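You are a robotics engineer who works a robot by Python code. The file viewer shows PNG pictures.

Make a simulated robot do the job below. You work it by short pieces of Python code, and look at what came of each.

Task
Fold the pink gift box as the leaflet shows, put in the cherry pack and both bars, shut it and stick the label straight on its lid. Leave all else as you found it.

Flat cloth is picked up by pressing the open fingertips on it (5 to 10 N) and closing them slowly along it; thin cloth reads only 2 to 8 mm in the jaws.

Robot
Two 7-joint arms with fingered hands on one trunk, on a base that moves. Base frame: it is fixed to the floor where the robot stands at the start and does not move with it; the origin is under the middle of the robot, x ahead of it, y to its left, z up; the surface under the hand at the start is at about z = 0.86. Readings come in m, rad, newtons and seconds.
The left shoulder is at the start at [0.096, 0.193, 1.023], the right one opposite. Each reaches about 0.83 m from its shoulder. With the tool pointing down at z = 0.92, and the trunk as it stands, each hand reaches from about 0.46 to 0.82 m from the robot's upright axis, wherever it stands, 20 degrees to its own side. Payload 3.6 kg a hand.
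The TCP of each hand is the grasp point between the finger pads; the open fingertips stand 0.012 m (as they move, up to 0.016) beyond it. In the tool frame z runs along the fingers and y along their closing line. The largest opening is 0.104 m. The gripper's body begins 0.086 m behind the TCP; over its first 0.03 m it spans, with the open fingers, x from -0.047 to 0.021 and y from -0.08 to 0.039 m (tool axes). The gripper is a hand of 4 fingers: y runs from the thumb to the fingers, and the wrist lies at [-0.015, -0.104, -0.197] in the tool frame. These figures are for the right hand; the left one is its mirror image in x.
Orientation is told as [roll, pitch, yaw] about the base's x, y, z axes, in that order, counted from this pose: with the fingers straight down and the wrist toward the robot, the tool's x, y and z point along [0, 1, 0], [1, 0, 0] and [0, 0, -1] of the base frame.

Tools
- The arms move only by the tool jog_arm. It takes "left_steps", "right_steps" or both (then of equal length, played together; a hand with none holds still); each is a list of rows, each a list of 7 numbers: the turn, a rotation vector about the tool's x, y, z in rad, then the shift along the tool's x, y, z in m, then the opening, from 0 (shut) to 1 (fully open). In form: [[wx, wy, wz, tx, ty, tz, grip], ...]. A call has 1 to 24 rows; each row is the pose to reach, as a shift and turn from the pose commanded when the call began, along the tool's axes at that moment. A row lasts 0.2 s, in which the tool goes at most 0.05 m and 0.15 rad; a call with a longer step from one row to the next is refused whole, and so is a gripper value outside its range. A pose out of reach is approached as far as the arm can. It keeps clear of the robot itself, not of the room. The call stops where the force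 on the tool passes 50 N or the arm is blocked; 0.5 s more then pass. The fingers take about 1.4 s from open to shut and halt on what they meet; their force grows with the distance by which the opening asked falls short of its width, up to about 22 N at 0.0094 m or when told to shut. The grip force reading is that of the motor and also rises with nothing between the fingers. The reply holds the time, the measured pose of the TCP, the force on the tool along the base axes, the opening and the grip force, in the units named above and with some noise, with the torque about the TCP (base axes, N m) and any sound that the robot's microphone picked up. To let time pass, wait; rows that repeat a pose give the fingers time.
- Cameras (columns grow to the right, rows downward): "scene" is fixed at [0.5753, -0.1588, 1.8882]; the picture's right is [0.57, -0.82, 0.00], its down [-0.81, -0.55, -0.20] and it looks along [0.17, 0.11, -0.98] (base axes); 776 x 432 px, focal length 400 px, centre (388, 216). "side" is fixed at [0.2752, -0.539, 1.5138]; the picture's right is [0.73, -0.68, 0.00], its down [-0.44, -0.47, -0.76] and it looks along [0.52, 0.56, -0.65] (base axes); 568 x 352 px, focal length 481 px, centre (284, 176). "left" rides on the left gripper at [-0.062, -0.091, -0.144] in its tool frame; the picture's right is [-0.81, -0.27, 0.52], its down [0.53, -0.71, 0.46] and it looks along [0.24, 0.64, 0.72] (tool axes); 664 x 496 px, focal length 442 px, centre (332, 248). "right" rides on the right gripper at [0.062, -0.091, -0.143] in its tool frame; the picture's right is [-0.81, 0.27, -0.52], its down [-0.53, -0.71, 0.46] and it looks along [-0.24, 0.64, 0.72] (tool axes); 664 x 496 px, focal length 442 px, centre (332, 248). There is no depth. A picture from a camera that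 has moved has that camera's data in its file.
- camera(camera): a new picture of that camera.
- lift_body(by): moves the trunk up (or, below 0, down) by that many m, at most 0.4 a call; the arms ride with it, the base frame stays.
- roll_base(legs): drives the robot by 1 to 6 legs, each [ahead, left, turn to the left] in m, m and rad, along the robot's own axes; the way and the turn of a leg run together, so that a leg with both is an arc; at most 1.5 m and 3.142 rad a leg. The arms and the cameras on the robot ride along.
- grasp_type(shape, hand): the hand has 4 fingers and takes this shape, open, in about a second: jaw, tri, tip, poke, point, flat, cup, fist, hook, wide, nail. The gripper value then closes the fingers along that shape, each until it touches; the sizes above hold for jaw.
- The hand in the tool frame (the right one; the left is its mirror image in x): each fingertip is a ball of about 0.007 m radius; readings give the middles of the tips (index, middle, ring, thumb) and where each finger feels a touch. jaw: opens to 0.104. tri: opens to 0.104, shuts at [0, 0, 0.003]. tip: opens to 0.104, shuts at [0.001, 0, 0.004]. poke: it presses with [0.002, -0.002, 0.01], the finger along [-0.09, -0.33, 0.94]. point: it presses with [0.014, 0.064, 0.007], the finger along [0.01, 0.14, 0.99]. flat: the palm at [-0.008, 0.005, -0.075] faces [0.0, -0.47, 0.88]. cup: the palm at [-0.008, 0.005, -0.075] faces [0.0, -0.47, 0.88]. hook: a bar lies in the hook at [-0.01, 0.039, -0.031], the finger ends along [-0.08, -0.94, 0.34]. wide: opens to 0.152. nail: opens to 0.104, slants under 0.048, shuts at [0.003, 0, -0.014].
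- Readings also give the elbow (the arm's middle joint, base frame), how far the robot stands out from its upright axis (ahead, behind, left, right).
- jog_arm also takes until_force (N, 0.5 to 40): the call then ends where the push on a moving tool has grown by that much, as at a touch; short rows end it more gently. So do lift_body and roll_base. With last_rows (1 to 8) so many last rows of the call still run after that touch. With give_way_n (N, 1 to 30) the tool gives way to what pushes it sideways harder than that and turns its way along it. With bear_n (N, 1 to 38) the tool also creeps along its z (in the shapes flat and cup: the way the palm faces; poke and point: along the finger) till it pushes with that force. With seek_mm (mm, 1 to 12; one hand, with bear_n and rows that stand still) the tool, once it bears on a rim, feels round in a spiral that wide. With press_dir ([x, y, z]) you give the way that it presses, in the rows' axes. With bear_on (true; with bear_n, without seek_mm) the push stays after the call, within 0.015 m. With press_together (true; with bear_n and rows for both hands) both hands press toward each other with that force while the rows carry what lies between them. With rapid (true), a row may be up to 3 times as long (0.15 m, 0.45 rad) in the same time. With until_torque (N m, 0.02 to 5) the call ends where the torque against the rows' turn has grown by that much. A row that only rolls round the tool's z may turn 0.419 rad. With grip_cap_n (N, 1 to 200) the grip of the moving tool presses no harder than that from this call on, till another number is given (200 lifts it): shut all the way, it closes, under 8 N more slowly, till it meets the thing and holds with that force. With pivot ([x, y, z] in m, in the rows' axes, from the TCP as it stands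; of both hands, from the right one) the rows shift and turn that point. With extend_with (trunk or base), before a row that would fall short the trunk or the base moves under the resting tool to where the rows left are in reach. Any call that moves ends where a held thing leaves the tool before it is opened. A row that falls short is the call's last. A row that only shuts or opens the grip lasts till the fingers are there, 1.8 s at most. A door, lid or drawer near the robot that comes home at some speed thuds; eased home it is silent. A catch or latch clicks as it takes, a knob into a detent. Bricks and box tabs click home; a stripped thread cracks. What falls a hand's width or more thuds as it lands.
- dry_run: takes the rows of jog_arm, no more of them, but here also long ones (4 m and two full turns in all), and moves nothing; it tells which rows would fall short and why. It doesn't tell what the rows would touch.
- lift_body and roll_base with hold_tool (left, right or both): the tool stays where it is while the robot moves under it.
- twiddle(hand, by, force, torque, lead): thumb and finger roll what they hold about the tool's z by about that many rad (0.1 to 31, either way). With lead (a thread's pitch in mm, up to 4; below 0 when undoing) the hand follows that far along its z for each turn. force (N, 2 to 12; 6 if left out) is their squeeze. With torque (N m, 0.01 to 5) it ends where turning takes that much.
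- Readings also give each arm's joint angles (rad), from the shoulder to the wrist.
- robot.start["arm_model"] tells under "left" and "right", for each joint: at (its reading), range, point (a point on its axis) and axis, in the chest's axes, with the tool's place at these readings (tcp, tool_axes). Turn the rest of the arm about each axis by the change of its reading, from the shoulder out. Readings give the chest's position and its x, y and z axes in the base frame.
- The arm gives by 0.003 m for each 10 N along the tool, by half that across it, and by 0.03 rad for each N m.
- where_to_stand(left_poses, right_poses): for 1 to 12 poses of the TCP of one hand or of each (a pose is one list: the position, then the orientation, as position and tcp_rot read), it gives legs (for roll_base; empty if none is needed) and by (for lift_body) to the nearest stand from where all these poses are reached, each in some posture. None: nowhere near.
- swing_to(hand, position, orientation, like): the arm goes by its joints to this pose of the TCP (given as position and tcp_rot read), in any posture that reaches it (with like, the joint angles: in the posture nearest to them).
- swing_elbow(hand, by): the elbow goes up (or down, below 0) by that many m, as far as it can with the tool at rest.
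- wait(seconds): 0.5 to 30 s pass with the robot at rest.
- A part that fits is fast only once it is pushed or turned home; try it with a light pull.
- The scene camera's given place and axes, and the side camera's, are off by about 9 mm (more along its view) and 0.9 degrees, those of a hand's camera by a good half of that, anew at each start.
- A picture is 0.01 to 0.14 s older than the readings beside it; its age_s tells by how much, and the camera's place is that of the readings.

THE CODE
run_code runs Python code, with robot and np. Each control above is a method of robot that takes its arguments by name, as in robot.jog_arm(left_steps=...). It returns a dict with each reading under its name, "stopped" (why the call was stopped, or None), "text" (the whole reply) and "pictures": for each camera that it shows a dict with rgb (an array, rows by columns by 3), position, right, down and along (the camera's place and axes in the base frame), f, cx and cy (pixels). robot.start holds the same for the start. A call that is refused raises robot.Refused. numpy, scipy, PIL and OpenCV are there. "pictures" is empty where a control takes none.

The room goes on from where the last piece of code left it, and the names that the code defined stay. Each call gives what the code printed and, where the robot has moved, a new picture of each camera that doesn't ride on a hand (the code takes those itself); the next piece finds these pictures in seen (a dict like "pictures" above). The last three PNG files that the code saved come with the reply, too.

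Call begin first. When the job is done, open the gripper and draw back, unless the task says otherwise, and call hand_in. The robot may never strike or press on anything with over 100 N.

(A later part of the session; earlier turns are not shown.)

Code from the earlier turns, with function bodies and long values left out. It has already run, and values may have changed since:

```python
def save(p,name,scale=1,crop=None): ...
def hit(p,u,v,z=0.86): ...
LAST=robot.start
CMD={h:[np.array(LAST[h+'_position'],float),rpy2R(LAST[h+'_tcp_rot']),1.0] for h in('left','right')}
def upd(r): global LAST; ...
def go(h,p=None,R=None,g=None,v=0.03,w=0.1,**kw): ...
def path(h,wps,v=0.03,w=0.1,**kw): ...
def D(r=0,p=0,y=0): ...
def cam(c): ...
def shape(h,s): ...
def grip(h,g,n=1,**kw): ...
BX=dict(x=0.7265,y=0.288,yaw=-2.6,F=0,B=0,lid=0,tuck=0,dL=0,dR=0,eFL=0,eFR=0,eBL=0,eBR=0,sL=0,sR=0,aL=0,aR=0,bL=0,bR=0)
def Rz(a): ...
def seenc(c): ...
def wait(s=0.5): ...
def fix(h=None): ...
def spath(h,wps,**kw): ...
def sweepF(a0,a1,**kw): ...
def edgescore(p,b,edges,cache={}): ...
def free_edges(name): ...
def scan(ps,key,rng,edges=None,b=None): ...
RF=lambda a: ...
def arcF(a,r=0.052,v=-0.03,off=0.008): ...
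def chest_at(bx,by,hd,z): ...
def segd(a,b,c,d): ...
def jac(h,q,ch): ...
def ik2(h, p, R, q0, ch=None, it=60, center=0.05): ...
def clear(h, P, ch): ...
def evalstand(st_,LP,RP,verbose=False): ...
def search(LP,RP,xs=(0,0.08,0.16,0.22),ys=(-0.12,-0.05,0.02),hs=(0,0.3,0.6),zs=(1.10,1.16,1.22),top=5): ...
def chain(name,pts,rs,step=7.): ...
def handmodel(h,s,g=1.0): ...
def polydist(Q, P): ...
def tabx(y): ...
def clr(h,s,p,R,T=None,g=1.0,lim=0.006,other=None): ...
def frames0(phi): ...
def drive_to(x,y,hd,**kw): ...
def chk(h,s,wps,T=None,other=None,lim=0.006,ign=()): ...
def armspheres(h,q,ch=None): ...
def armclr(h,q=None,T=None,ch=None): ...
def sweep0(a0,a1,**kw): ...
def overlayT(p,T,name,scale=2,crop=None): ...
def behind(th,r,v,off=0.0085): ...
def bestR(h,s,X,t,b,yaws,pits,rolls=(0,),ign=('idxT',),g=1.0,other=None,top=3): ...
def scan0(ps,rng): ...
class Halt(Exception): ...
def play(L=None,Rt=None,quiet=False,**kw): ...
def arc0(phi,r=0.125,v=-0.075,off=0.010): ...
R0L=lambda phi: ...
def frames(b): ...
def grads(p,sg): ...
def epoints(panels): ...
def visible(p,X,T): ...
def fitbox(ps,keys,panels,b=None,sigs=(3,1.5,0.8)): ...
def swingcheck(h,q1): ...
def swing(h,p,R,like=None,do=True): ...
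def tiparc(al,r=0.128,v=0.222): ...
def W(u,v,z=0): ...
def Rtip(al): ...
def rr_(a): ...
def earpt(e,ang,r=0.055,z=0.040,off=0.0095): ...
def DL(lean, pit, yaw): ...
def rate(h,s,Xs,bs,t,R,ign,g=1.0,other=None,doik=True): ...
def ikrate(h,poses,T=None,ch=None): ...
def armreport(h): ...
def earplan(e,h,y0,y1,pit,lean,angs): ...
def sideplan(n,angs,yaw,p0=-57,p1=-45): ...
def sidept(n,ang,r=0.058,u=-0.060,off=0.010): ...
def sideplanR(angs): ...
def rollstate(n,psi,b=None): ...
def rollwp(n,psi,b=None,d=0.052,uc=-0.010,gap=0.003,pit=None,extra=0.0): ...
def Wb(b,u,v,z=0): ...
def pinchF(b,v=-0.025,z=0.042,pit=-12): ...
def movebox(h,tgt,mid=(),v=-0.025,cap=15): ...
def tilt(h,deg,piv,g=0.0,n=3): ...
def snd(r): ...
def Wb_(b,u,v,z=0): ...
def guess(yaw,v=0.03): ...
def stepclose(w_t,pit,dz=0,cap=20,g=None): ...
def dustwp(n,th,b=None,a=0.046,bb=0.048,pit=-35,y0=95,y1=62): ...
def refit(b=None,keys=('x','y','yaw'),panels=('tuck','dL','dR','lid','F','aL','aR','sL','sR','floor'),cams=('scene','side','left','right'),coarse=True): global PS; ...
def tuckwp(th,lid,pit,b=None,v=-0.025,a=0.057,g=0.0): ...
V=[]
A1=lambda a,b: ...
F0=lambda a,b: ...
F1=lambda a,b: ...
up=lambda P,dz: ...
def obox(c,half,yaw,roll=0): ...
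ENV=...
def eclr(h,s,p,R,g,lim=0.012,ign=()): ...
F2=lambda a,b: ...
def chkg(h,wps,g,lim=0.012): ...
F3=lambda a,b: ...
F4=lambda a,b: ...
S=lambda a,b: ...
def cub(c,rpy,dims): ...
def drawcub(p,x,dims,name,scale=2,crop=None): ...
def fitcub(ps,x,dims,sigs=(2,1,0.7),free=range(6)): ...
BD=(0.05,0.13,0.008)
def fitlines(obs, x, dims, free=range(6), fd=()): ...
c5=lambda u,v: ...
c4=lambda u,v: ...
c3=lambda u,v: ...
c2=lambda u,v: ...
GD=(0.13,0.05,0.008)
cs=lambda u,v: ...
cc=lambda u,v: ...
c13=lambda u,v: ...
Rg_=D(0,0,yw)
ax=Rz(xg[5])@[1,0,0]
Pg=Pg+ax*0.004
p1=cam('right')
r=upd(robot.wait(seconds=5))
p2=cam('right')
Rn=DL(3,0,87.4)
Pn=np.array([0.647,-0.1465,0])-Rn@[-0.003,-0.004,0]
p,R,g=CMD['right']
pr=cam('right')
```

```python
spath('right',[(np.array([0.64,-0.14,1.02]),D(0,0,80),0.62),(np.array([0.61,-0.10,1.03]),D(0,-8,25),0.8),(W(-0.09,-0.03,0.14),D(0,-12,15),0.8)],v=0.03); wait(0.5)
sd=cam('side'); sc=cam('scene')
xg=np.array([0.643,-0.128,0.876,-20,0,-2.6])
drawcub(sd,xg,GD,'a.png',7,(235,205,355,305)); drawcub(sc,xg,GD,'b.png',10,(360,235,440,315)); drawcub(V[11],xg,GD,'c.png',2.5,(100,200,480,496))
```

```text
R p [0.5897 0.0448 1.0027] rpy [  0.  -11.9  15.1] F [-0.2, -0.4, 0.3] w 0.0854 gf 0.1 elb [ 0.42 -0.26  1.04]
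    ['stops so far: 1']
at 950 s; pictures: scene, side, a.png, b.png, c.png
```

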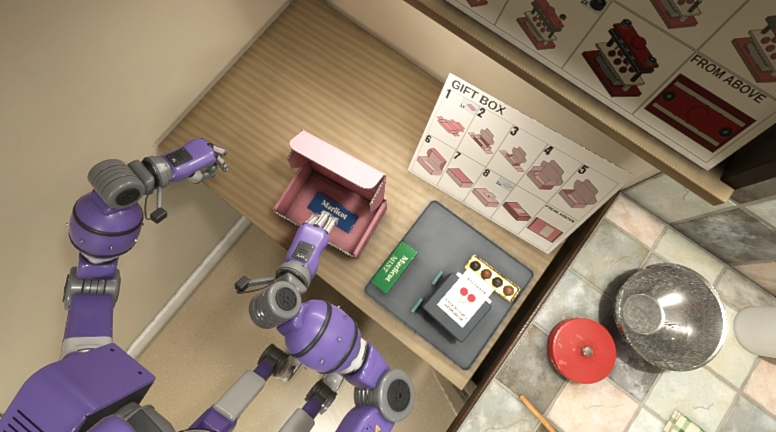

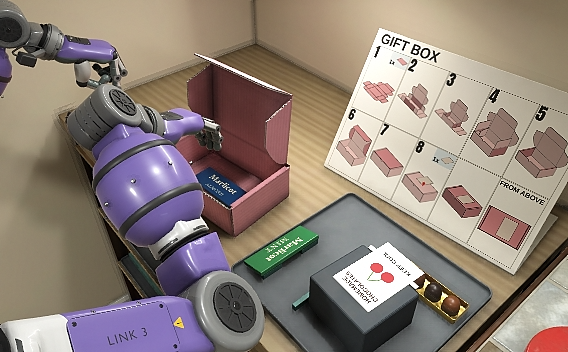

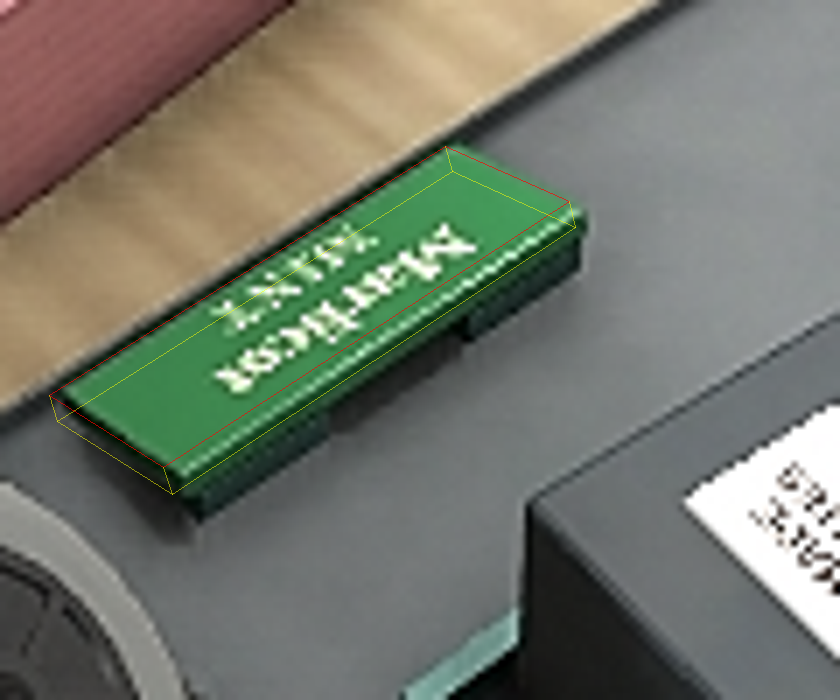

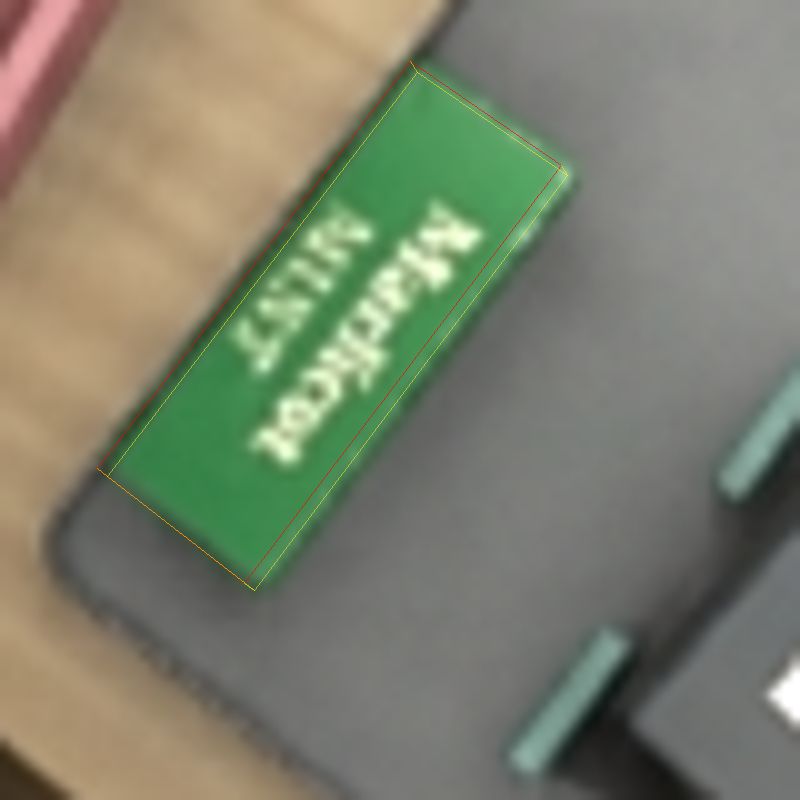

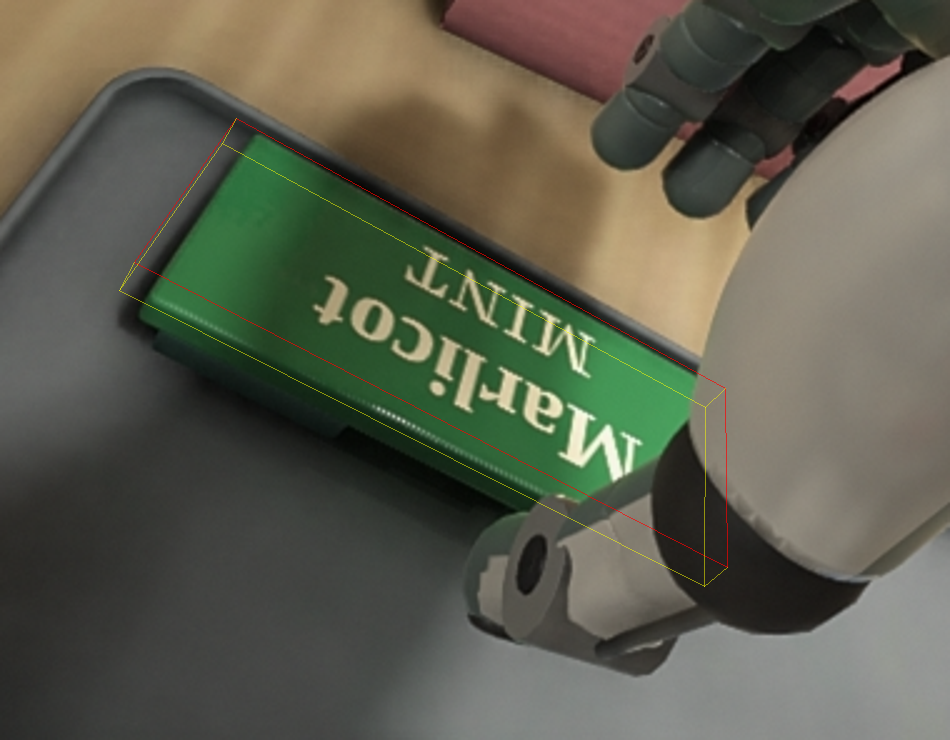

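```python
c25=lambda u,v:(100+u/2.5,200+v/2.5); p11=V[11]
obs=[(sd,0,1,*cs(440,152)),(sd,0,1,*cs(75,388)),(sd,0,3,*cs(470,148)),(sd,0,3,*cs(575,204)),(sd,6,7,*cs(195,490)),(sd,6,7,*cs(572,241)),
(sc,0,1,*cc(412,82)),(sc,0,1,*cc(125,455)),(sc,0,3,*cc(440,66)),(sc,0,3,*cc(565,160)),(sc,6,7,*cc(572,198)),(sc,6,7,*cc(275,585)),(sc,1,2,*cc(245,585)),(sc,1,2,*cc(125,488)),
(p11,0,1,*c25(270,140)),(p11,0,1,*c25(690,372)),(p11,5,6,*c25(245,147)),(p11,5,6,*c25(145,302)),(p11,6,7,*c25(150,325)),(p11,6,7,*c25(500,503))]
xg,dd,res=fitlines(obs,xg,GD); print(xg.round(4),res)
ENV['rimL']=obox([0.70,-0.102,0.870],[0.147,0.003,0.007],-2.6); ENV['rib3']=obox([0.690,-0.149,0.871],[0.019,0.004,0.007],-2.6); ENV['rib4']=obox([0.605,-0.145,0.871],[0.020,0.004,0.007],-2.6)
Rw=DL(-17,0,xg[5]); Rbar=cub(xg[:3],xg[3:],GD)[1]
Pw=xg[:3]+Rbar@[0,0.002,0]-Rw@[0,0,-0.0057]-[0,0,0.001]
print(Pw,eclr('right','wide',Pw+Rw@[0,0,0.004],Rw,1.0,0.012,ign=('green',)),clr('right','wide',Pw,Rw,BX,1.0,0.025))
spath('right',[(np.array([0.60,-0.08,1.02]),D(0,-8,8),0.8),(Pw-Rw@[0,0,0.11],Rw,0.8)],v=0.03,quiet=True)
shape('right','wide')
spath('right',[(Pw-Rw@[0,0,0.03],Rw,0.96)],v=0.02,quiet=True)
go('right',Pw,Rw,0.96,v=0.003,until_force=2.5)
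pr=cam('right'); drawcub(pr,xg,GD,'a.png',1.3)
```

```text
[  0.6472  -0.1304   0.8756 -15.5665   0.2002  -2.5585] [ 0.1 -0.7  0.7  0.7 -0.8 -0.7 -0.7 -0.6  0.3  0.9  0.7  0.3  1.9  1.6  0.1  0.5 -0.3 -0.9 -0.3  0.4]
[ 0.6472 -0.1301  0.8686] {'tray:idxT': 6, 'tray:midT': 11, 'tray:thT': 8, 'rimL:idx2': 11, 'rimL:idxT': 12} {'table:idxT': 13, 'table:midT': 18, 'table:th2': 20, 'table:thT': 15}
R p [ 0.6494 -0.1312  0.8692] rpy [-16.9   0.1  -2.4] F [0.1, -0.9, 0.4] w 0.1473 gf 0.1 elb [ 0.4  -0.33  1.03]
    ['stops so far: 1']
at 956 s; pictures: scene, side, a.png
```

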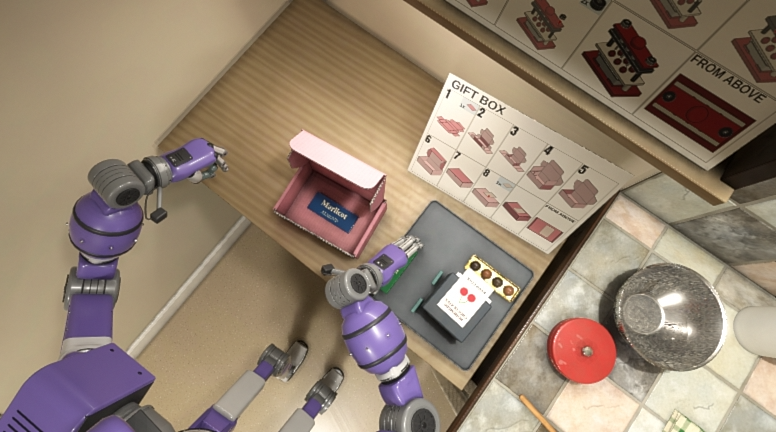

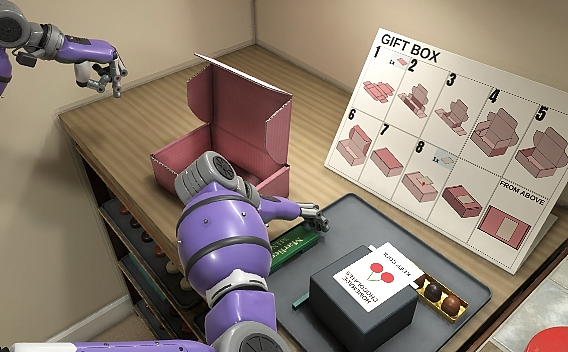

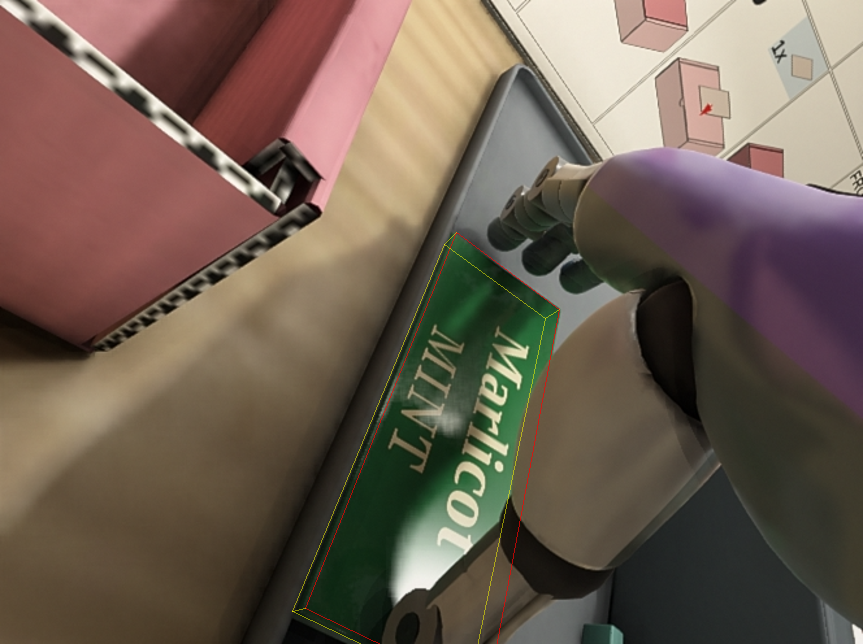

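```python
Pw=Pw+Rw@[0.005,-0.001,0]+[0,0,0.001]
go('right',Pw,Rw,0.96,v=0.003,quiet=True)
grip('right',0.0,2,grip_cap_n=8); print(LAST['right_fingertips'])
go('right',Pw+[0,-0.002,0.010],Rw,0.0,v=0.004)
p1=cam('right'); r=upd(robot.wait(seconds=3)); print(r['right_mean force'],r['right_grip_width'],r['right_touch'],r['stopped'])
p2=cam('right'); save(p1,'a.png',1.3); save(p2,'b.png',1.3)
for t in np.linspace(0,1,5):
    R=DL(0,0,-2.6+90*t); Cb=np.array([0.647+0.043*t,-0.135-0.006*t,0.0]); P=Cb+R@[0.007,0,0]; P[2]=0.895 if t<1 else 0.876
    print(t,eclr('right','wide',P,R,1.0,0.012,ign=('green',)),clr('right','wide',P,R,BX,1.0,0.02))
```

```text
R p [ 0.6467 -0.1253  0.8703] rpy [-16.9   0.2  -2.4] F [-1.4, 0.5, 3.0] w 0.126 gf 8.3 elb [ 0.4  -0.33  1.04]
    ['left_mean force: [-0.19, 0.07, -0.12]', 'right_mean force: [0.09, 0.04, 1.03]', 'right_touch: [[0.0068, 0.0656, -0.0094], [-0.011, 0.0648, -0.0023], [-0.0283, 0.0633, -0.007], [0.0002, -0.0655, -0.0082]]', 'stops so far: 1']
[[0.0055, 0.07, -0.0041], [-0.0106, 0.0694, -0.0023], [-0.0277, 0.0695, -0.005], [0.0005, -0.0706, -0.0046]]
R p [ 0.6471 -0.1292  0.8798] rpy [-16.8  -0.1  -2.4] F [0.1, -0.2, -1.0] w 0.1255 gf 7.7 elb [ 0.41 -0.33  1.04]
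    ['right_touch: [[0.0065, 0.0646, -0.009], [-0.0115, 0.0643, -0.0027], [-0.0269, 0.0647, -0.0085], [-0.0002, -0.0654, -0.0076]]', 'stops so far: 1']
[-0.06, -0.03, -0.64] 0.1256 [[0.0072, 0.0643, -0.0087], [-0.0114, 0.0637, -0.0024], [-0.0266, 0.0639, -0.0074], [-0.0001, -0.0658, -0.0078]] None
0.0 {} {}
0.25 {} {}
0.5 {} {}
0.75 {} {'sR:idxT': 20}
1.0 {'rib1:thT': 6} {'eFR:idxT': 20, 'sR:idxT': 17, 'sR:midT': 19}
at 963 s; pictures: scene, side, a.png, b.png
```

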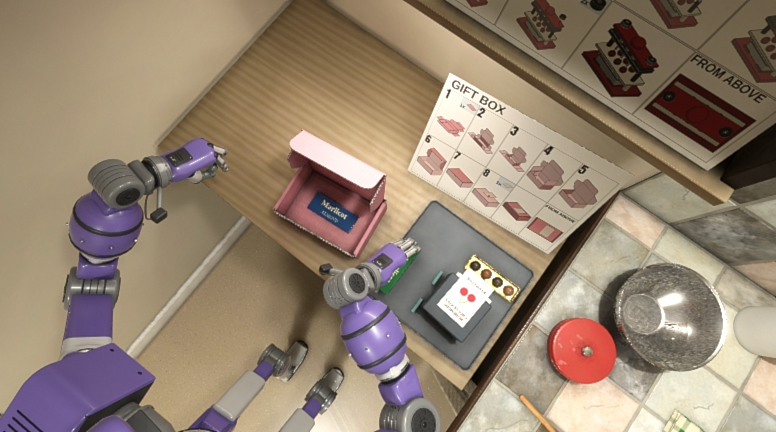

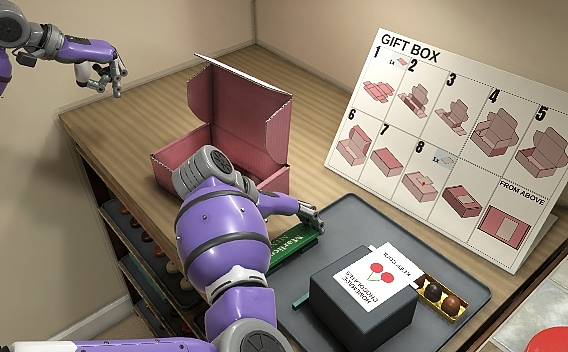

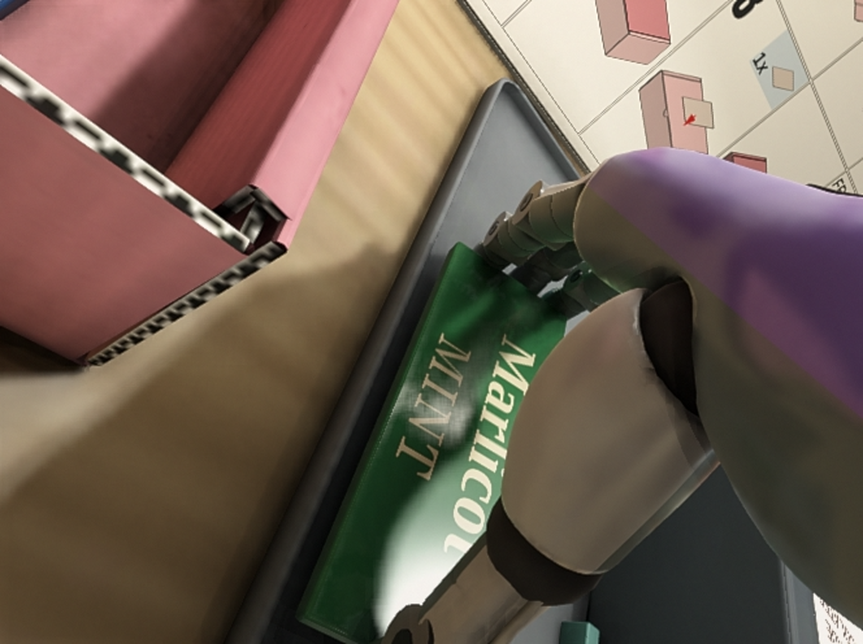

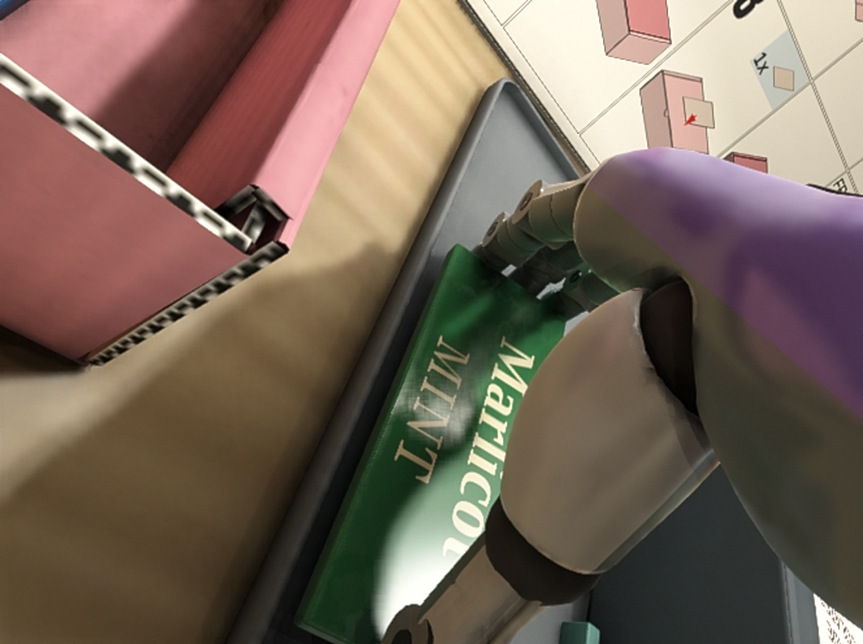

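```python
wps=[(Pw+[0,-0.004,0.022],Rw,0.0)]
for t in np.linspace(0,1,7):
    R=DL(0,0,-2.6+90*t); Cb=np.array([0.647+0.043*t,-0.137,0.0]); P=Cb+R@[0.007,0,0]; P[2]=0.893; wps.append((P,R,0.0))
spath('right',wps,v=0.01,w=0.08); print(LAST['right_joint angles'],armclr('right'))
P,R,_=wps[-1]
go('right',P-[0,0,0.012],R,0.0,v=0.004,quiet=True)
for k in range(7):
    go('right',CMD['right'][0]-[0,0,0.0015],R,0.0,quiet=True); r=upd(robot.wait(seconds=0.5)); print(r['right_position'],r['right_mean force'],r['right_torque'])
    if r['right_mean force'][2]>1.2: break
pr=cam('right'); save(pr,'a.png',1.3)
```

```text
R p [ 0.6837 -0.1368  0.8925] rpy [-0.1 -0.1 87.4] F [-0.8, 0.3, -0.5] w 0.1261 gf 7.5 elb [ 0.43 -0.36  1.09]
    ['right_touch: [[0.0078, 0.0654, -0.0075], [-0.0115, 0.0646, -0.0016], [-0.0276, 0.0642, -0.0067], [0.0006, -0.0657, -0.0082]]', 'stops so far: 1']
[1.503, 0.426, -1.016, 1.066, 1.59, -1.299, -1.091] ('disp', 77)
[0.683, -0.1369, 0.8809] [-0.19, -0.01, -0.53] [-0.01, 0.01, -0.02]
[0.6838, -0.137, 0.8781] [0.18, -0.17, -0.94] [0.01, -0.02, -0.04]
[0.6839, -0.1376, 0.8767] [-0.16, 0.39, -0.25] [-0.02, 0.01, 0.02]
[0.6838, -0.1376, 0.8762] [0.17, 0.52, 1.01] [-0.03, 0.03, 0.0]
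[0.6824, -0.1376, 0.8759] [-0.1, -0.29, 3.95] [-0.04, 0.04, 0.03]
at 976 s; pictures: scene, side, a.png
```

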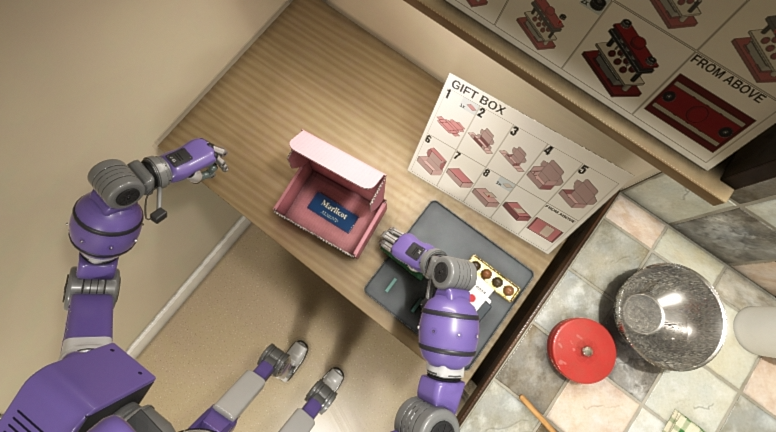

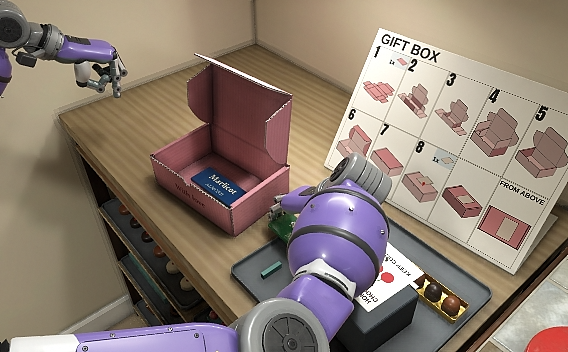

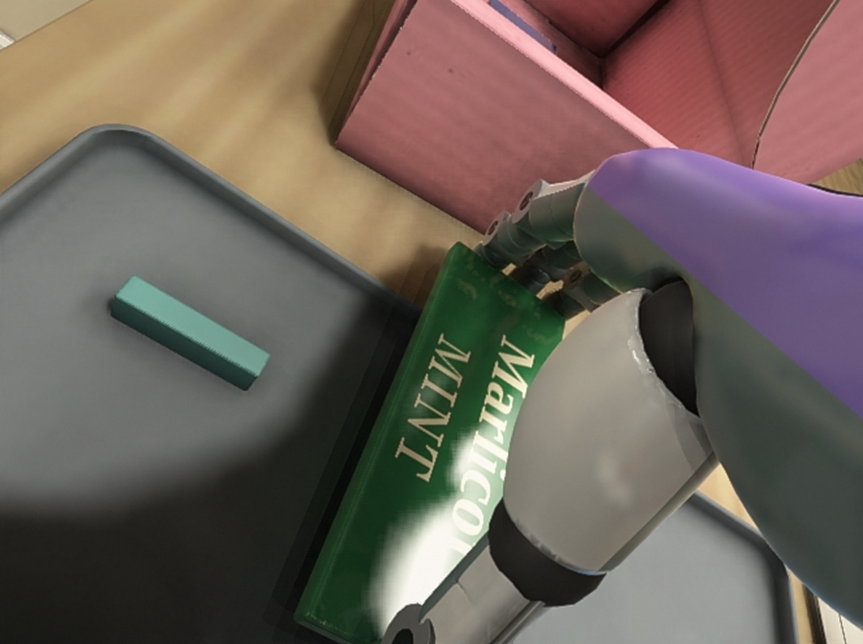

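```python
go('right',CMD['right'][0]+[0,0,0.001],R,0.0,quiet=True)
grip('right',1.0,3,quiet=True); fix('right')
p,R,g=CMD['right']
go('right',p+[0,0,0.10],R,1.0,v=0.015,quiet=True); wait(0.5)
V.append(cam('right'))
shape('right','jaw')
Rg_=D(0,0,-2.6)
spath('right',[(np.array([0.68,-0.15,0.99]),D(0,0,40),0.64),(np.array([0.689,-0.133,0.96]),Rg_,0.64),(np.array([0.689,-0.133,0.915]),Rg_,0.64)],v=0.02); wait(0.5)
V.append(cam('right')); print(len(V))
xg=np.array([0.6895,-0.1375,0.882,0,0,-2.6])
drawcub(V[-1],xg,BD,'b.png',2.5,(100,200,480,496)); drawcub(V[-2],xg,BD,'a.png',2.5,(100,200,480,496))
```

```text
R p [ 0.6881 -0.1299  0.9151] rpy [ 0.2  0.  -2.2] F [0.3, 0.7, -1.2] w 0.0683 gf 0.1 elb [ 0.41 -0.37  1.07]
    ['stops so far: 1']
14
at 987 s; pictures: scene, side, b.png, a.png
```

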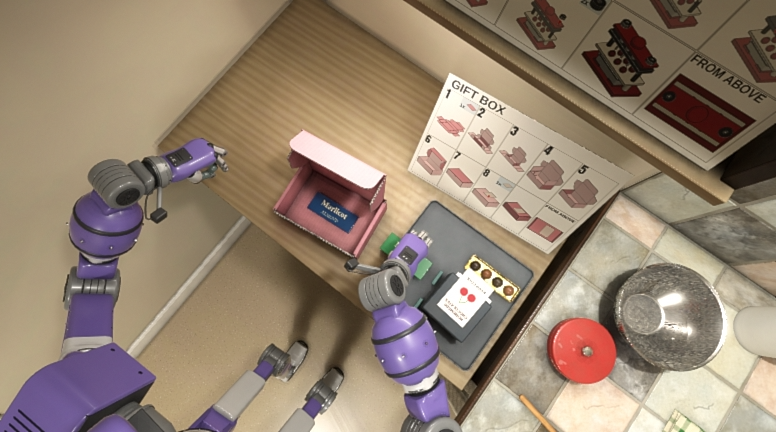

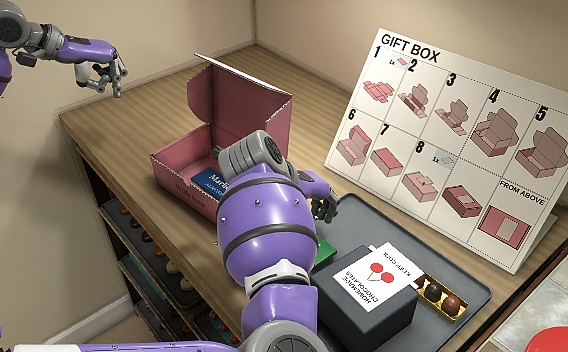

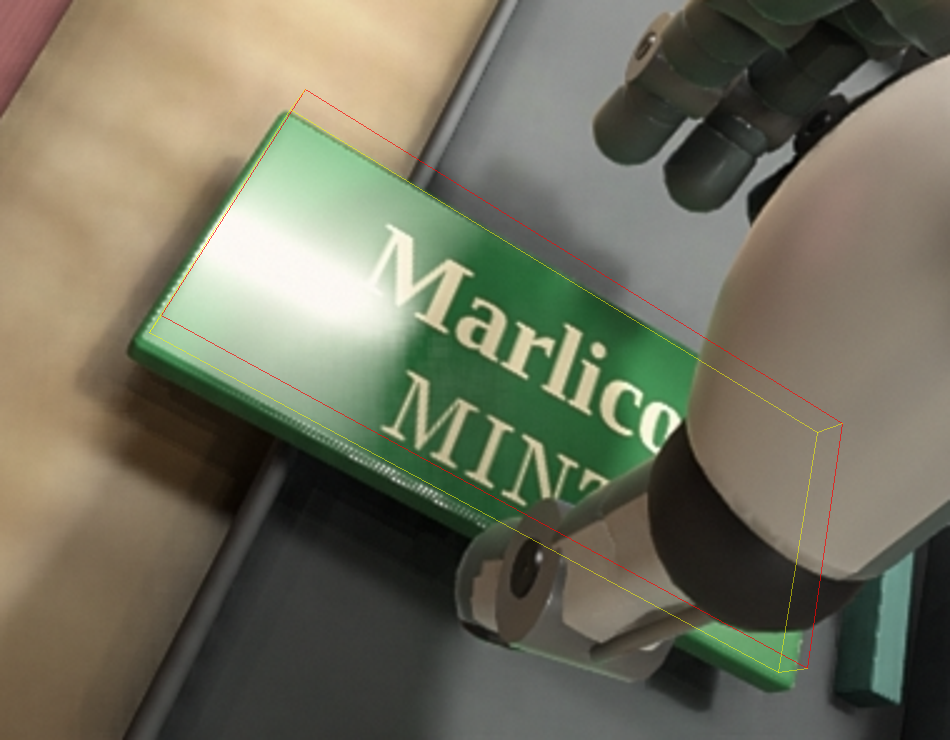

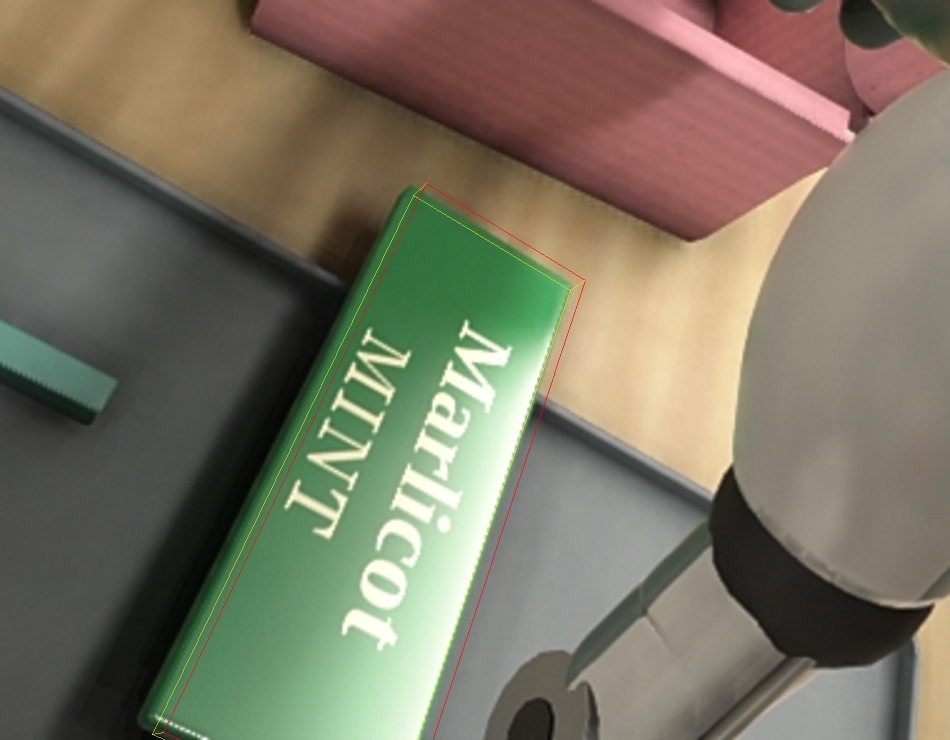

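```python
pa,pb=V[-2],V[-1]
obs=[(pb,0,3,*c25(300,116)),(pb,0,3,*c25(690,353)),(pb,4,5,*c25(275,120)),(pb,4,5,*c25(133,338)),(pb,5,6,*c25(140,364)),(pb,5,6,*c25(465,536)),(pb,5,6,*c25(765,691)),(pb,2,3,*c25(803,640)),
(pa,0,1,*c25(425,190)),(pa,0,1,*c25(565,277)),(pa,0,3,*c25(572,295)),(pa,0,3,*c25(428,725)),(pa,5,6,*c25(397,198)),(pa,5,6,*c25(142,708)),(pa,6,7,*c25(150,732))]
xg,dd,res=fitlines(obs,xg,BD); print(xg.round(4),res)
Rg_=D(0,0,xg[5]); Pg=np.array([xg[0]+0.002,xg[1]+0.006,0.8815])
print(eclr('right','jaw',Pg,Rg_,0.64,0.012,ign=('green',)))
go('right',Pg+[0,0,0.015],Rg_,0.64,v=0.005,quiet=True)
go('right',Pg,Rg_,0.64,v=0.003,until_force=2.5); wait(0.5); print(LAST['right_position'])
```

```text
[ 0.6863 -0.1363  0.8793 -1.8408 -2.501  -2.8541] [ 0.1  1.6  1.3  1.5  0.9  1.4  0.5  0.9  0.8 -1.2 -3.1 -3.2 -0.2  0.5  1.8]
{'tray:idxT': 7, 'tray:midT': 7, 'tray:ringT': 11, 'tray:thT': 8, 'rib3:midT': 12}
R p [ 0.6878 -0.1297  0.8814] rpy [ 0.2  0.  -2.2] F [1.6, -0.2, -0.7] w 0.0683 gf 0.0 elb [ 0.41 -0.37  1.06]
    ['stops so far: 1']
[0.6878, -0.1295, 0.8814]
at 990 s; pictures: scene, side
```

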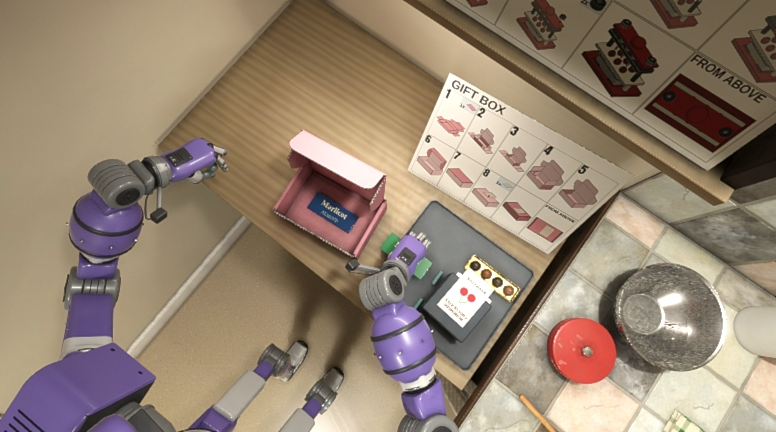

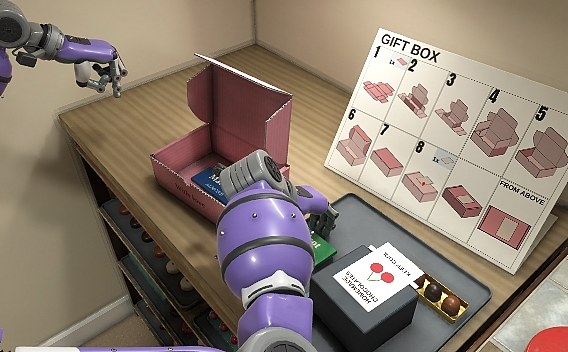

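```python
grip('right',0.0,2,grip_cap_n=9); print(LAST['right_fingertips'])
p,R,g=CMD['right']
go('right',p+[0,0,0.010],R,0.0,v=0.004)
p1=cam('right'); 
r=upd(robot.wait(seconds=6)); print(r['right_mean force'],r['right_grip_width'],r['right_touch'],r['stopped'])
p2=cam('right')
save(p1,'a.png',2.5,(100,160,480,456)); save(p2,'b.png',2.5,(100,160,480,456))
```

```text
R p [ 0.6878 -0.1295  0.8813] rpy [ 0.2  0.  -2.2] F [0.6, 0.1, 0.1] w 0.0463 gf 8.8 elb [ 0.41 -0.37  1.06]
    ['left_mean force: [0.03, 0.08, -0.04]', 'right_mean force: [-0.02, -0.08, -0.14]', 'right_touch: [[0.0062, 0.0241, 0.0036], [-0.0106, 0.0235, 0.0045], [-0.0264, 0.0225, 0.0], [0.0002, -0.028, 0.0031]]', 'stops so far: 1']
[[0.0054, 0.0287, 0.0047], [-0.0112, 0.0292, 0.0038], [-0.0274, 0.0275, 0.0002], [0.0011, -0.0338, 0.003]]
R p [ 0.6887 -0.1288  0.8931] rpy [ 0.4  0.1 -2.2] F [0.1, -0.3, -0.5] w 0.0462 gf 9.1 elb [ 0.41 -0.37  1.07]
    ['right_touch: [[0.0064, 0.0239, 0.0039], [-0.0109, 0.0225, 0.0042], [-0.0264, 0.0212, 0.0011], [0.0003, -0.0281, 0.0032]]', 'stops so far: 1']
[-0.01, 0.0, -0.52] 0.0459 [[0.0061, 0.0243, 0.004], [-0.0104, 0.0232, 0.0038], [-0.0267, 0.0228, 0.0008], [0.0002, -0.0277, 0.0029]] None
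at 999 s; pictures: scene, side, a.png, b.png
```

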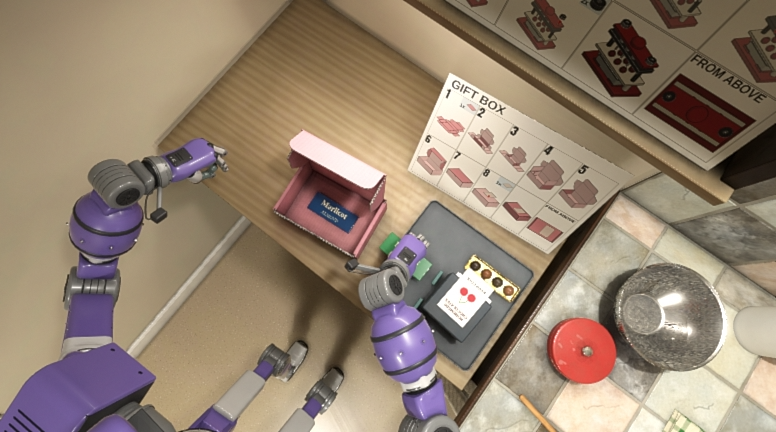

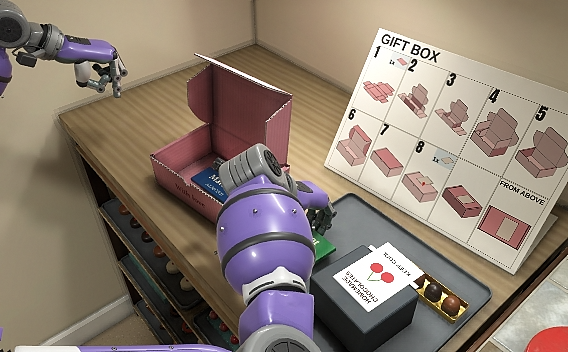

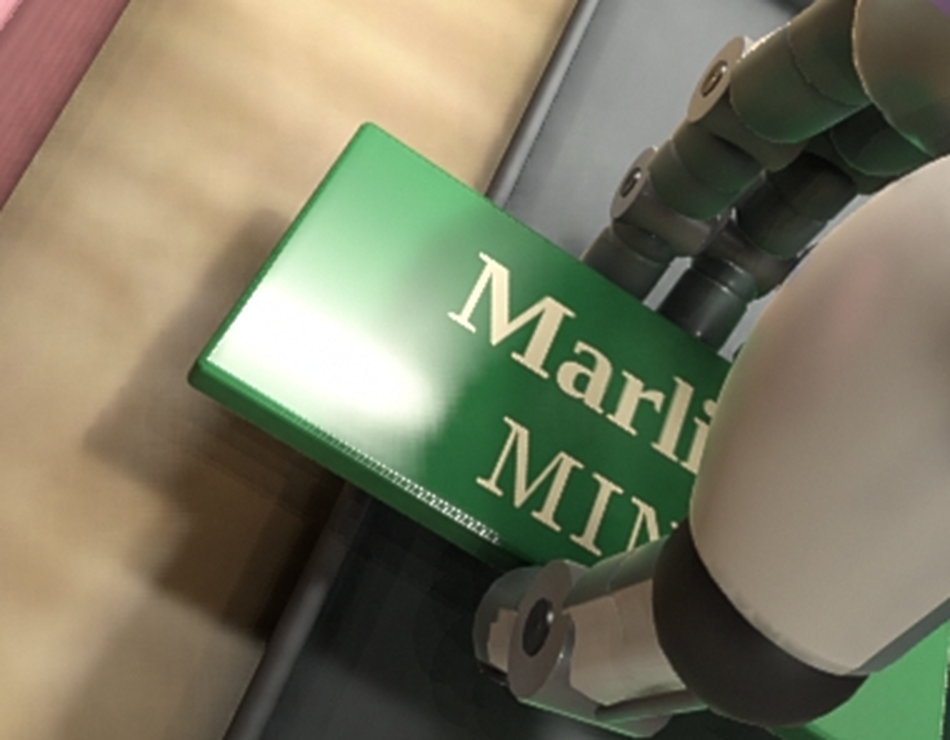

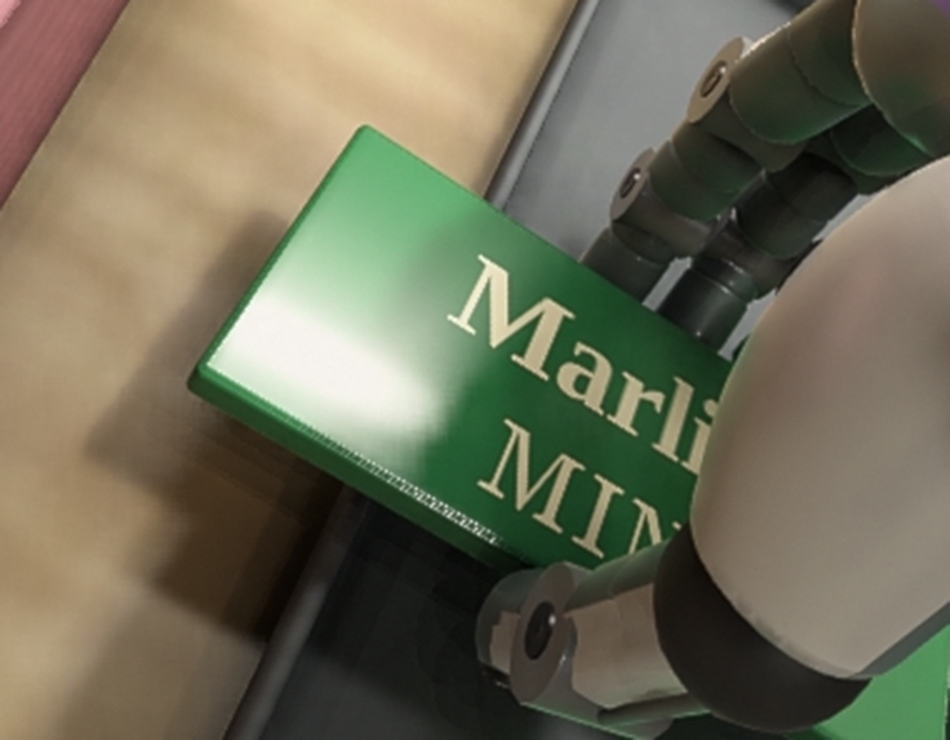

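```python
sc=seenc('scene'); rgb=sc['rgb'].astype(int); m=(rgb[...,2]>rgb[...,0]+25)&(rgb[...,2]>rgb[...,1]+10)&(rgb[...,0]<70); m[:180]=0; m[240:]=0; m[:,:295]=0; m[:,368:]=0
vv,uu=np.nonzero(m); Xs=np.array([hit(sc,u+0.5,v+0.5,0.872) for u,v in zip(uu,vv)]); L=(Xs-W(0,0))@Rz(BX['yaw'])
lo,hi=np.percentile(L,2,axis=0),np.percentile(L,98,axis=0); print(lo.round(4),hi.round(4)); cu,cv=((lo+hi)/2)[:2]
cu=float(np.clip(cu,-0.008,0.004)); cv=float(np.clip(cv,-0.01,0.01))
Rx_=D(0,0,BX['yaw']); p,R,g=CMD['right']
w1=[(np.array([0.675,-0.135,0.93]),R,0.0),(np.array([0.635,-0.125,0.968]),D(0,0,2),0.0),(W(-0.068,-0.11,0.107),Rx_,0.0),(W(-0.06,cv+0.007,0.107),Rx_,0.0),(W(cu+0.002,cv+0.007,0.10),Rx_,0.0),(W(cu+0.002,cv+0.007,0.032),Rx_,0.0)]
print(chkg('right',w1,0.45))
spath('right',w1,v=0.02,w=0.05); print(LAST['right_joint angles'])
go('right',W(cu+0.002,cv+0.007,0.010),Rx_,0.0,v=0.002,until_force=2.5)
pr=cam('right'); save(pr,'r.png',1.3)
```

```text
[-0.0298 -0.0603  0.0103] [0.0164 0.0592 0.0103]
{}
R p [0.6696 0.0915 0.8946] rpy [-0.2  0.   5.5] F [0.2, 0.4, -0.6] w 0.0457 gf 9.7 elb [ 0.46 -0.2   1.12]
    ['right_touch: [[0.0059, 0.0235, 0.004], [-0.0099, 0.0225, 0.0037], [-0.0264, 0.0219, 0.0], [0.0005, -0.0292, 0.0027]]', 'stops so far: 1']
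[1.669, -0.079, -1.524, 1.187, 0.632, -1.292, 1.274]
R p [0.6697 0.0901 0.8824] rpy [-0.2  0.   5.5] F [-0.2, -1.2, -0.5] w 0.0458 gf 8.4 elb [ 0.45 -0.2   1.11]
    ['right_touch: [[0.0053, 0.0239, 0.0043], [-0.0101, 0.024, 0.0055], [-0.0274, 0.022, 0.0005], [0.0003, -0.0274, 0.0031]]', 'stops so far: 1', "stopped in row 9 (right hand): the force on the tool changed by as much as was asked; the commanded pose now lies on the row's line, as far along as the tool got"]
at 1006 s; pictures: scene, side, r.png
```

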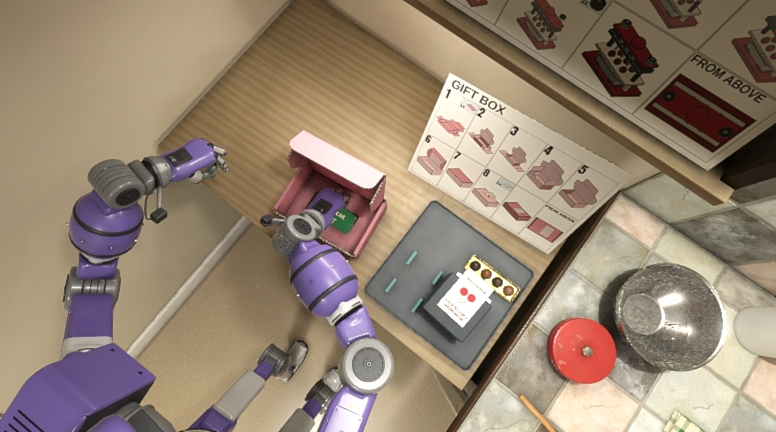

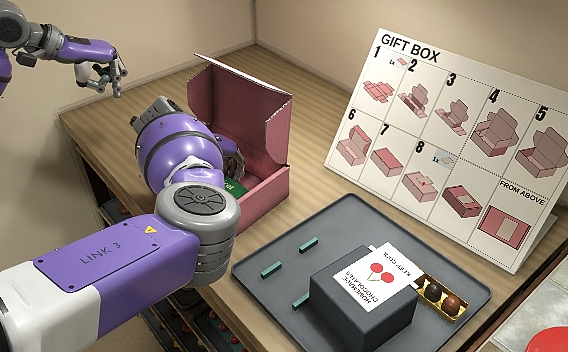

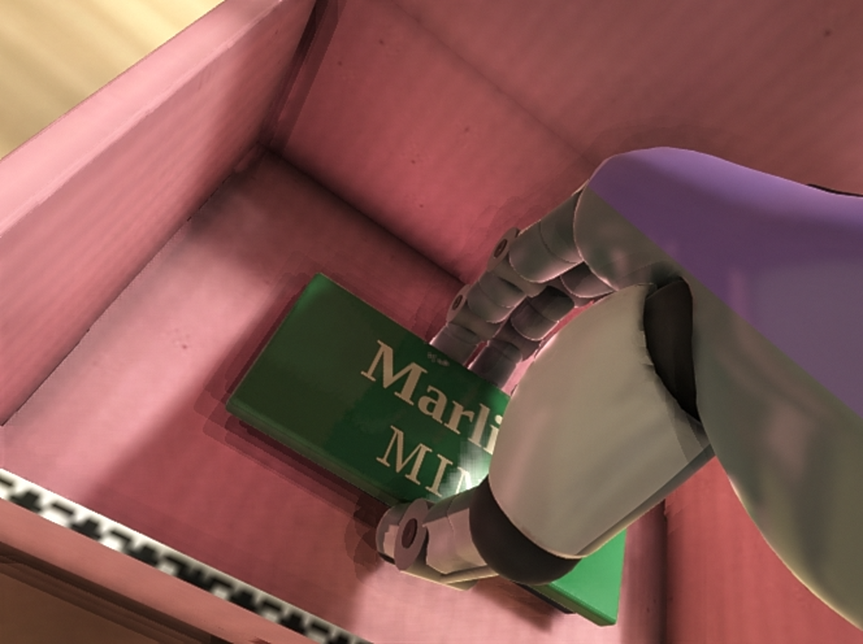

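```python
def settle(h,step=0.0012,n=7,thr=1.0):
    for k in range(n):
        r=upd(robot.wait(seconds=0.5)); print(r[h+'_position'],r[h+'_mean force'])
        if r[h+'_mean force'][2]>thr: return True
        go(h,CMD[h][0]-[0,0,step],CMD[h][1],CMD[h][2],quiet=True)
    return False
CMD['right'][2]=0.0
if settle('right'):
    grip('right',0.60,2,quiet=True); fix('right')
    spath('right',[(W(cu+0.002,cv+0.007,0.10),Rx_,0.6),(W(-0.07,0.0,0.12),Rx_,0.6)],v=0.025)
    pr=cam('right'); save(pr,'a.png',1.3)
```

```text
[0.6698, 0.0901, 0.8825] [0.0, -0.16, 0.43]
[0.6699, 0.0901, 0.8826] [0.0, -0.04, 2.66]
R p [0.607  0.0747 0.9825] rpy [0.5 0.  5.6] F [0.3, 0.5, 0.1] w 0.0634 gf 0.1 elb [ 0.47 -0.24  1.16]
    ['stops so far: 1']
at 1012 s; pictures: scene, side, a.png
```

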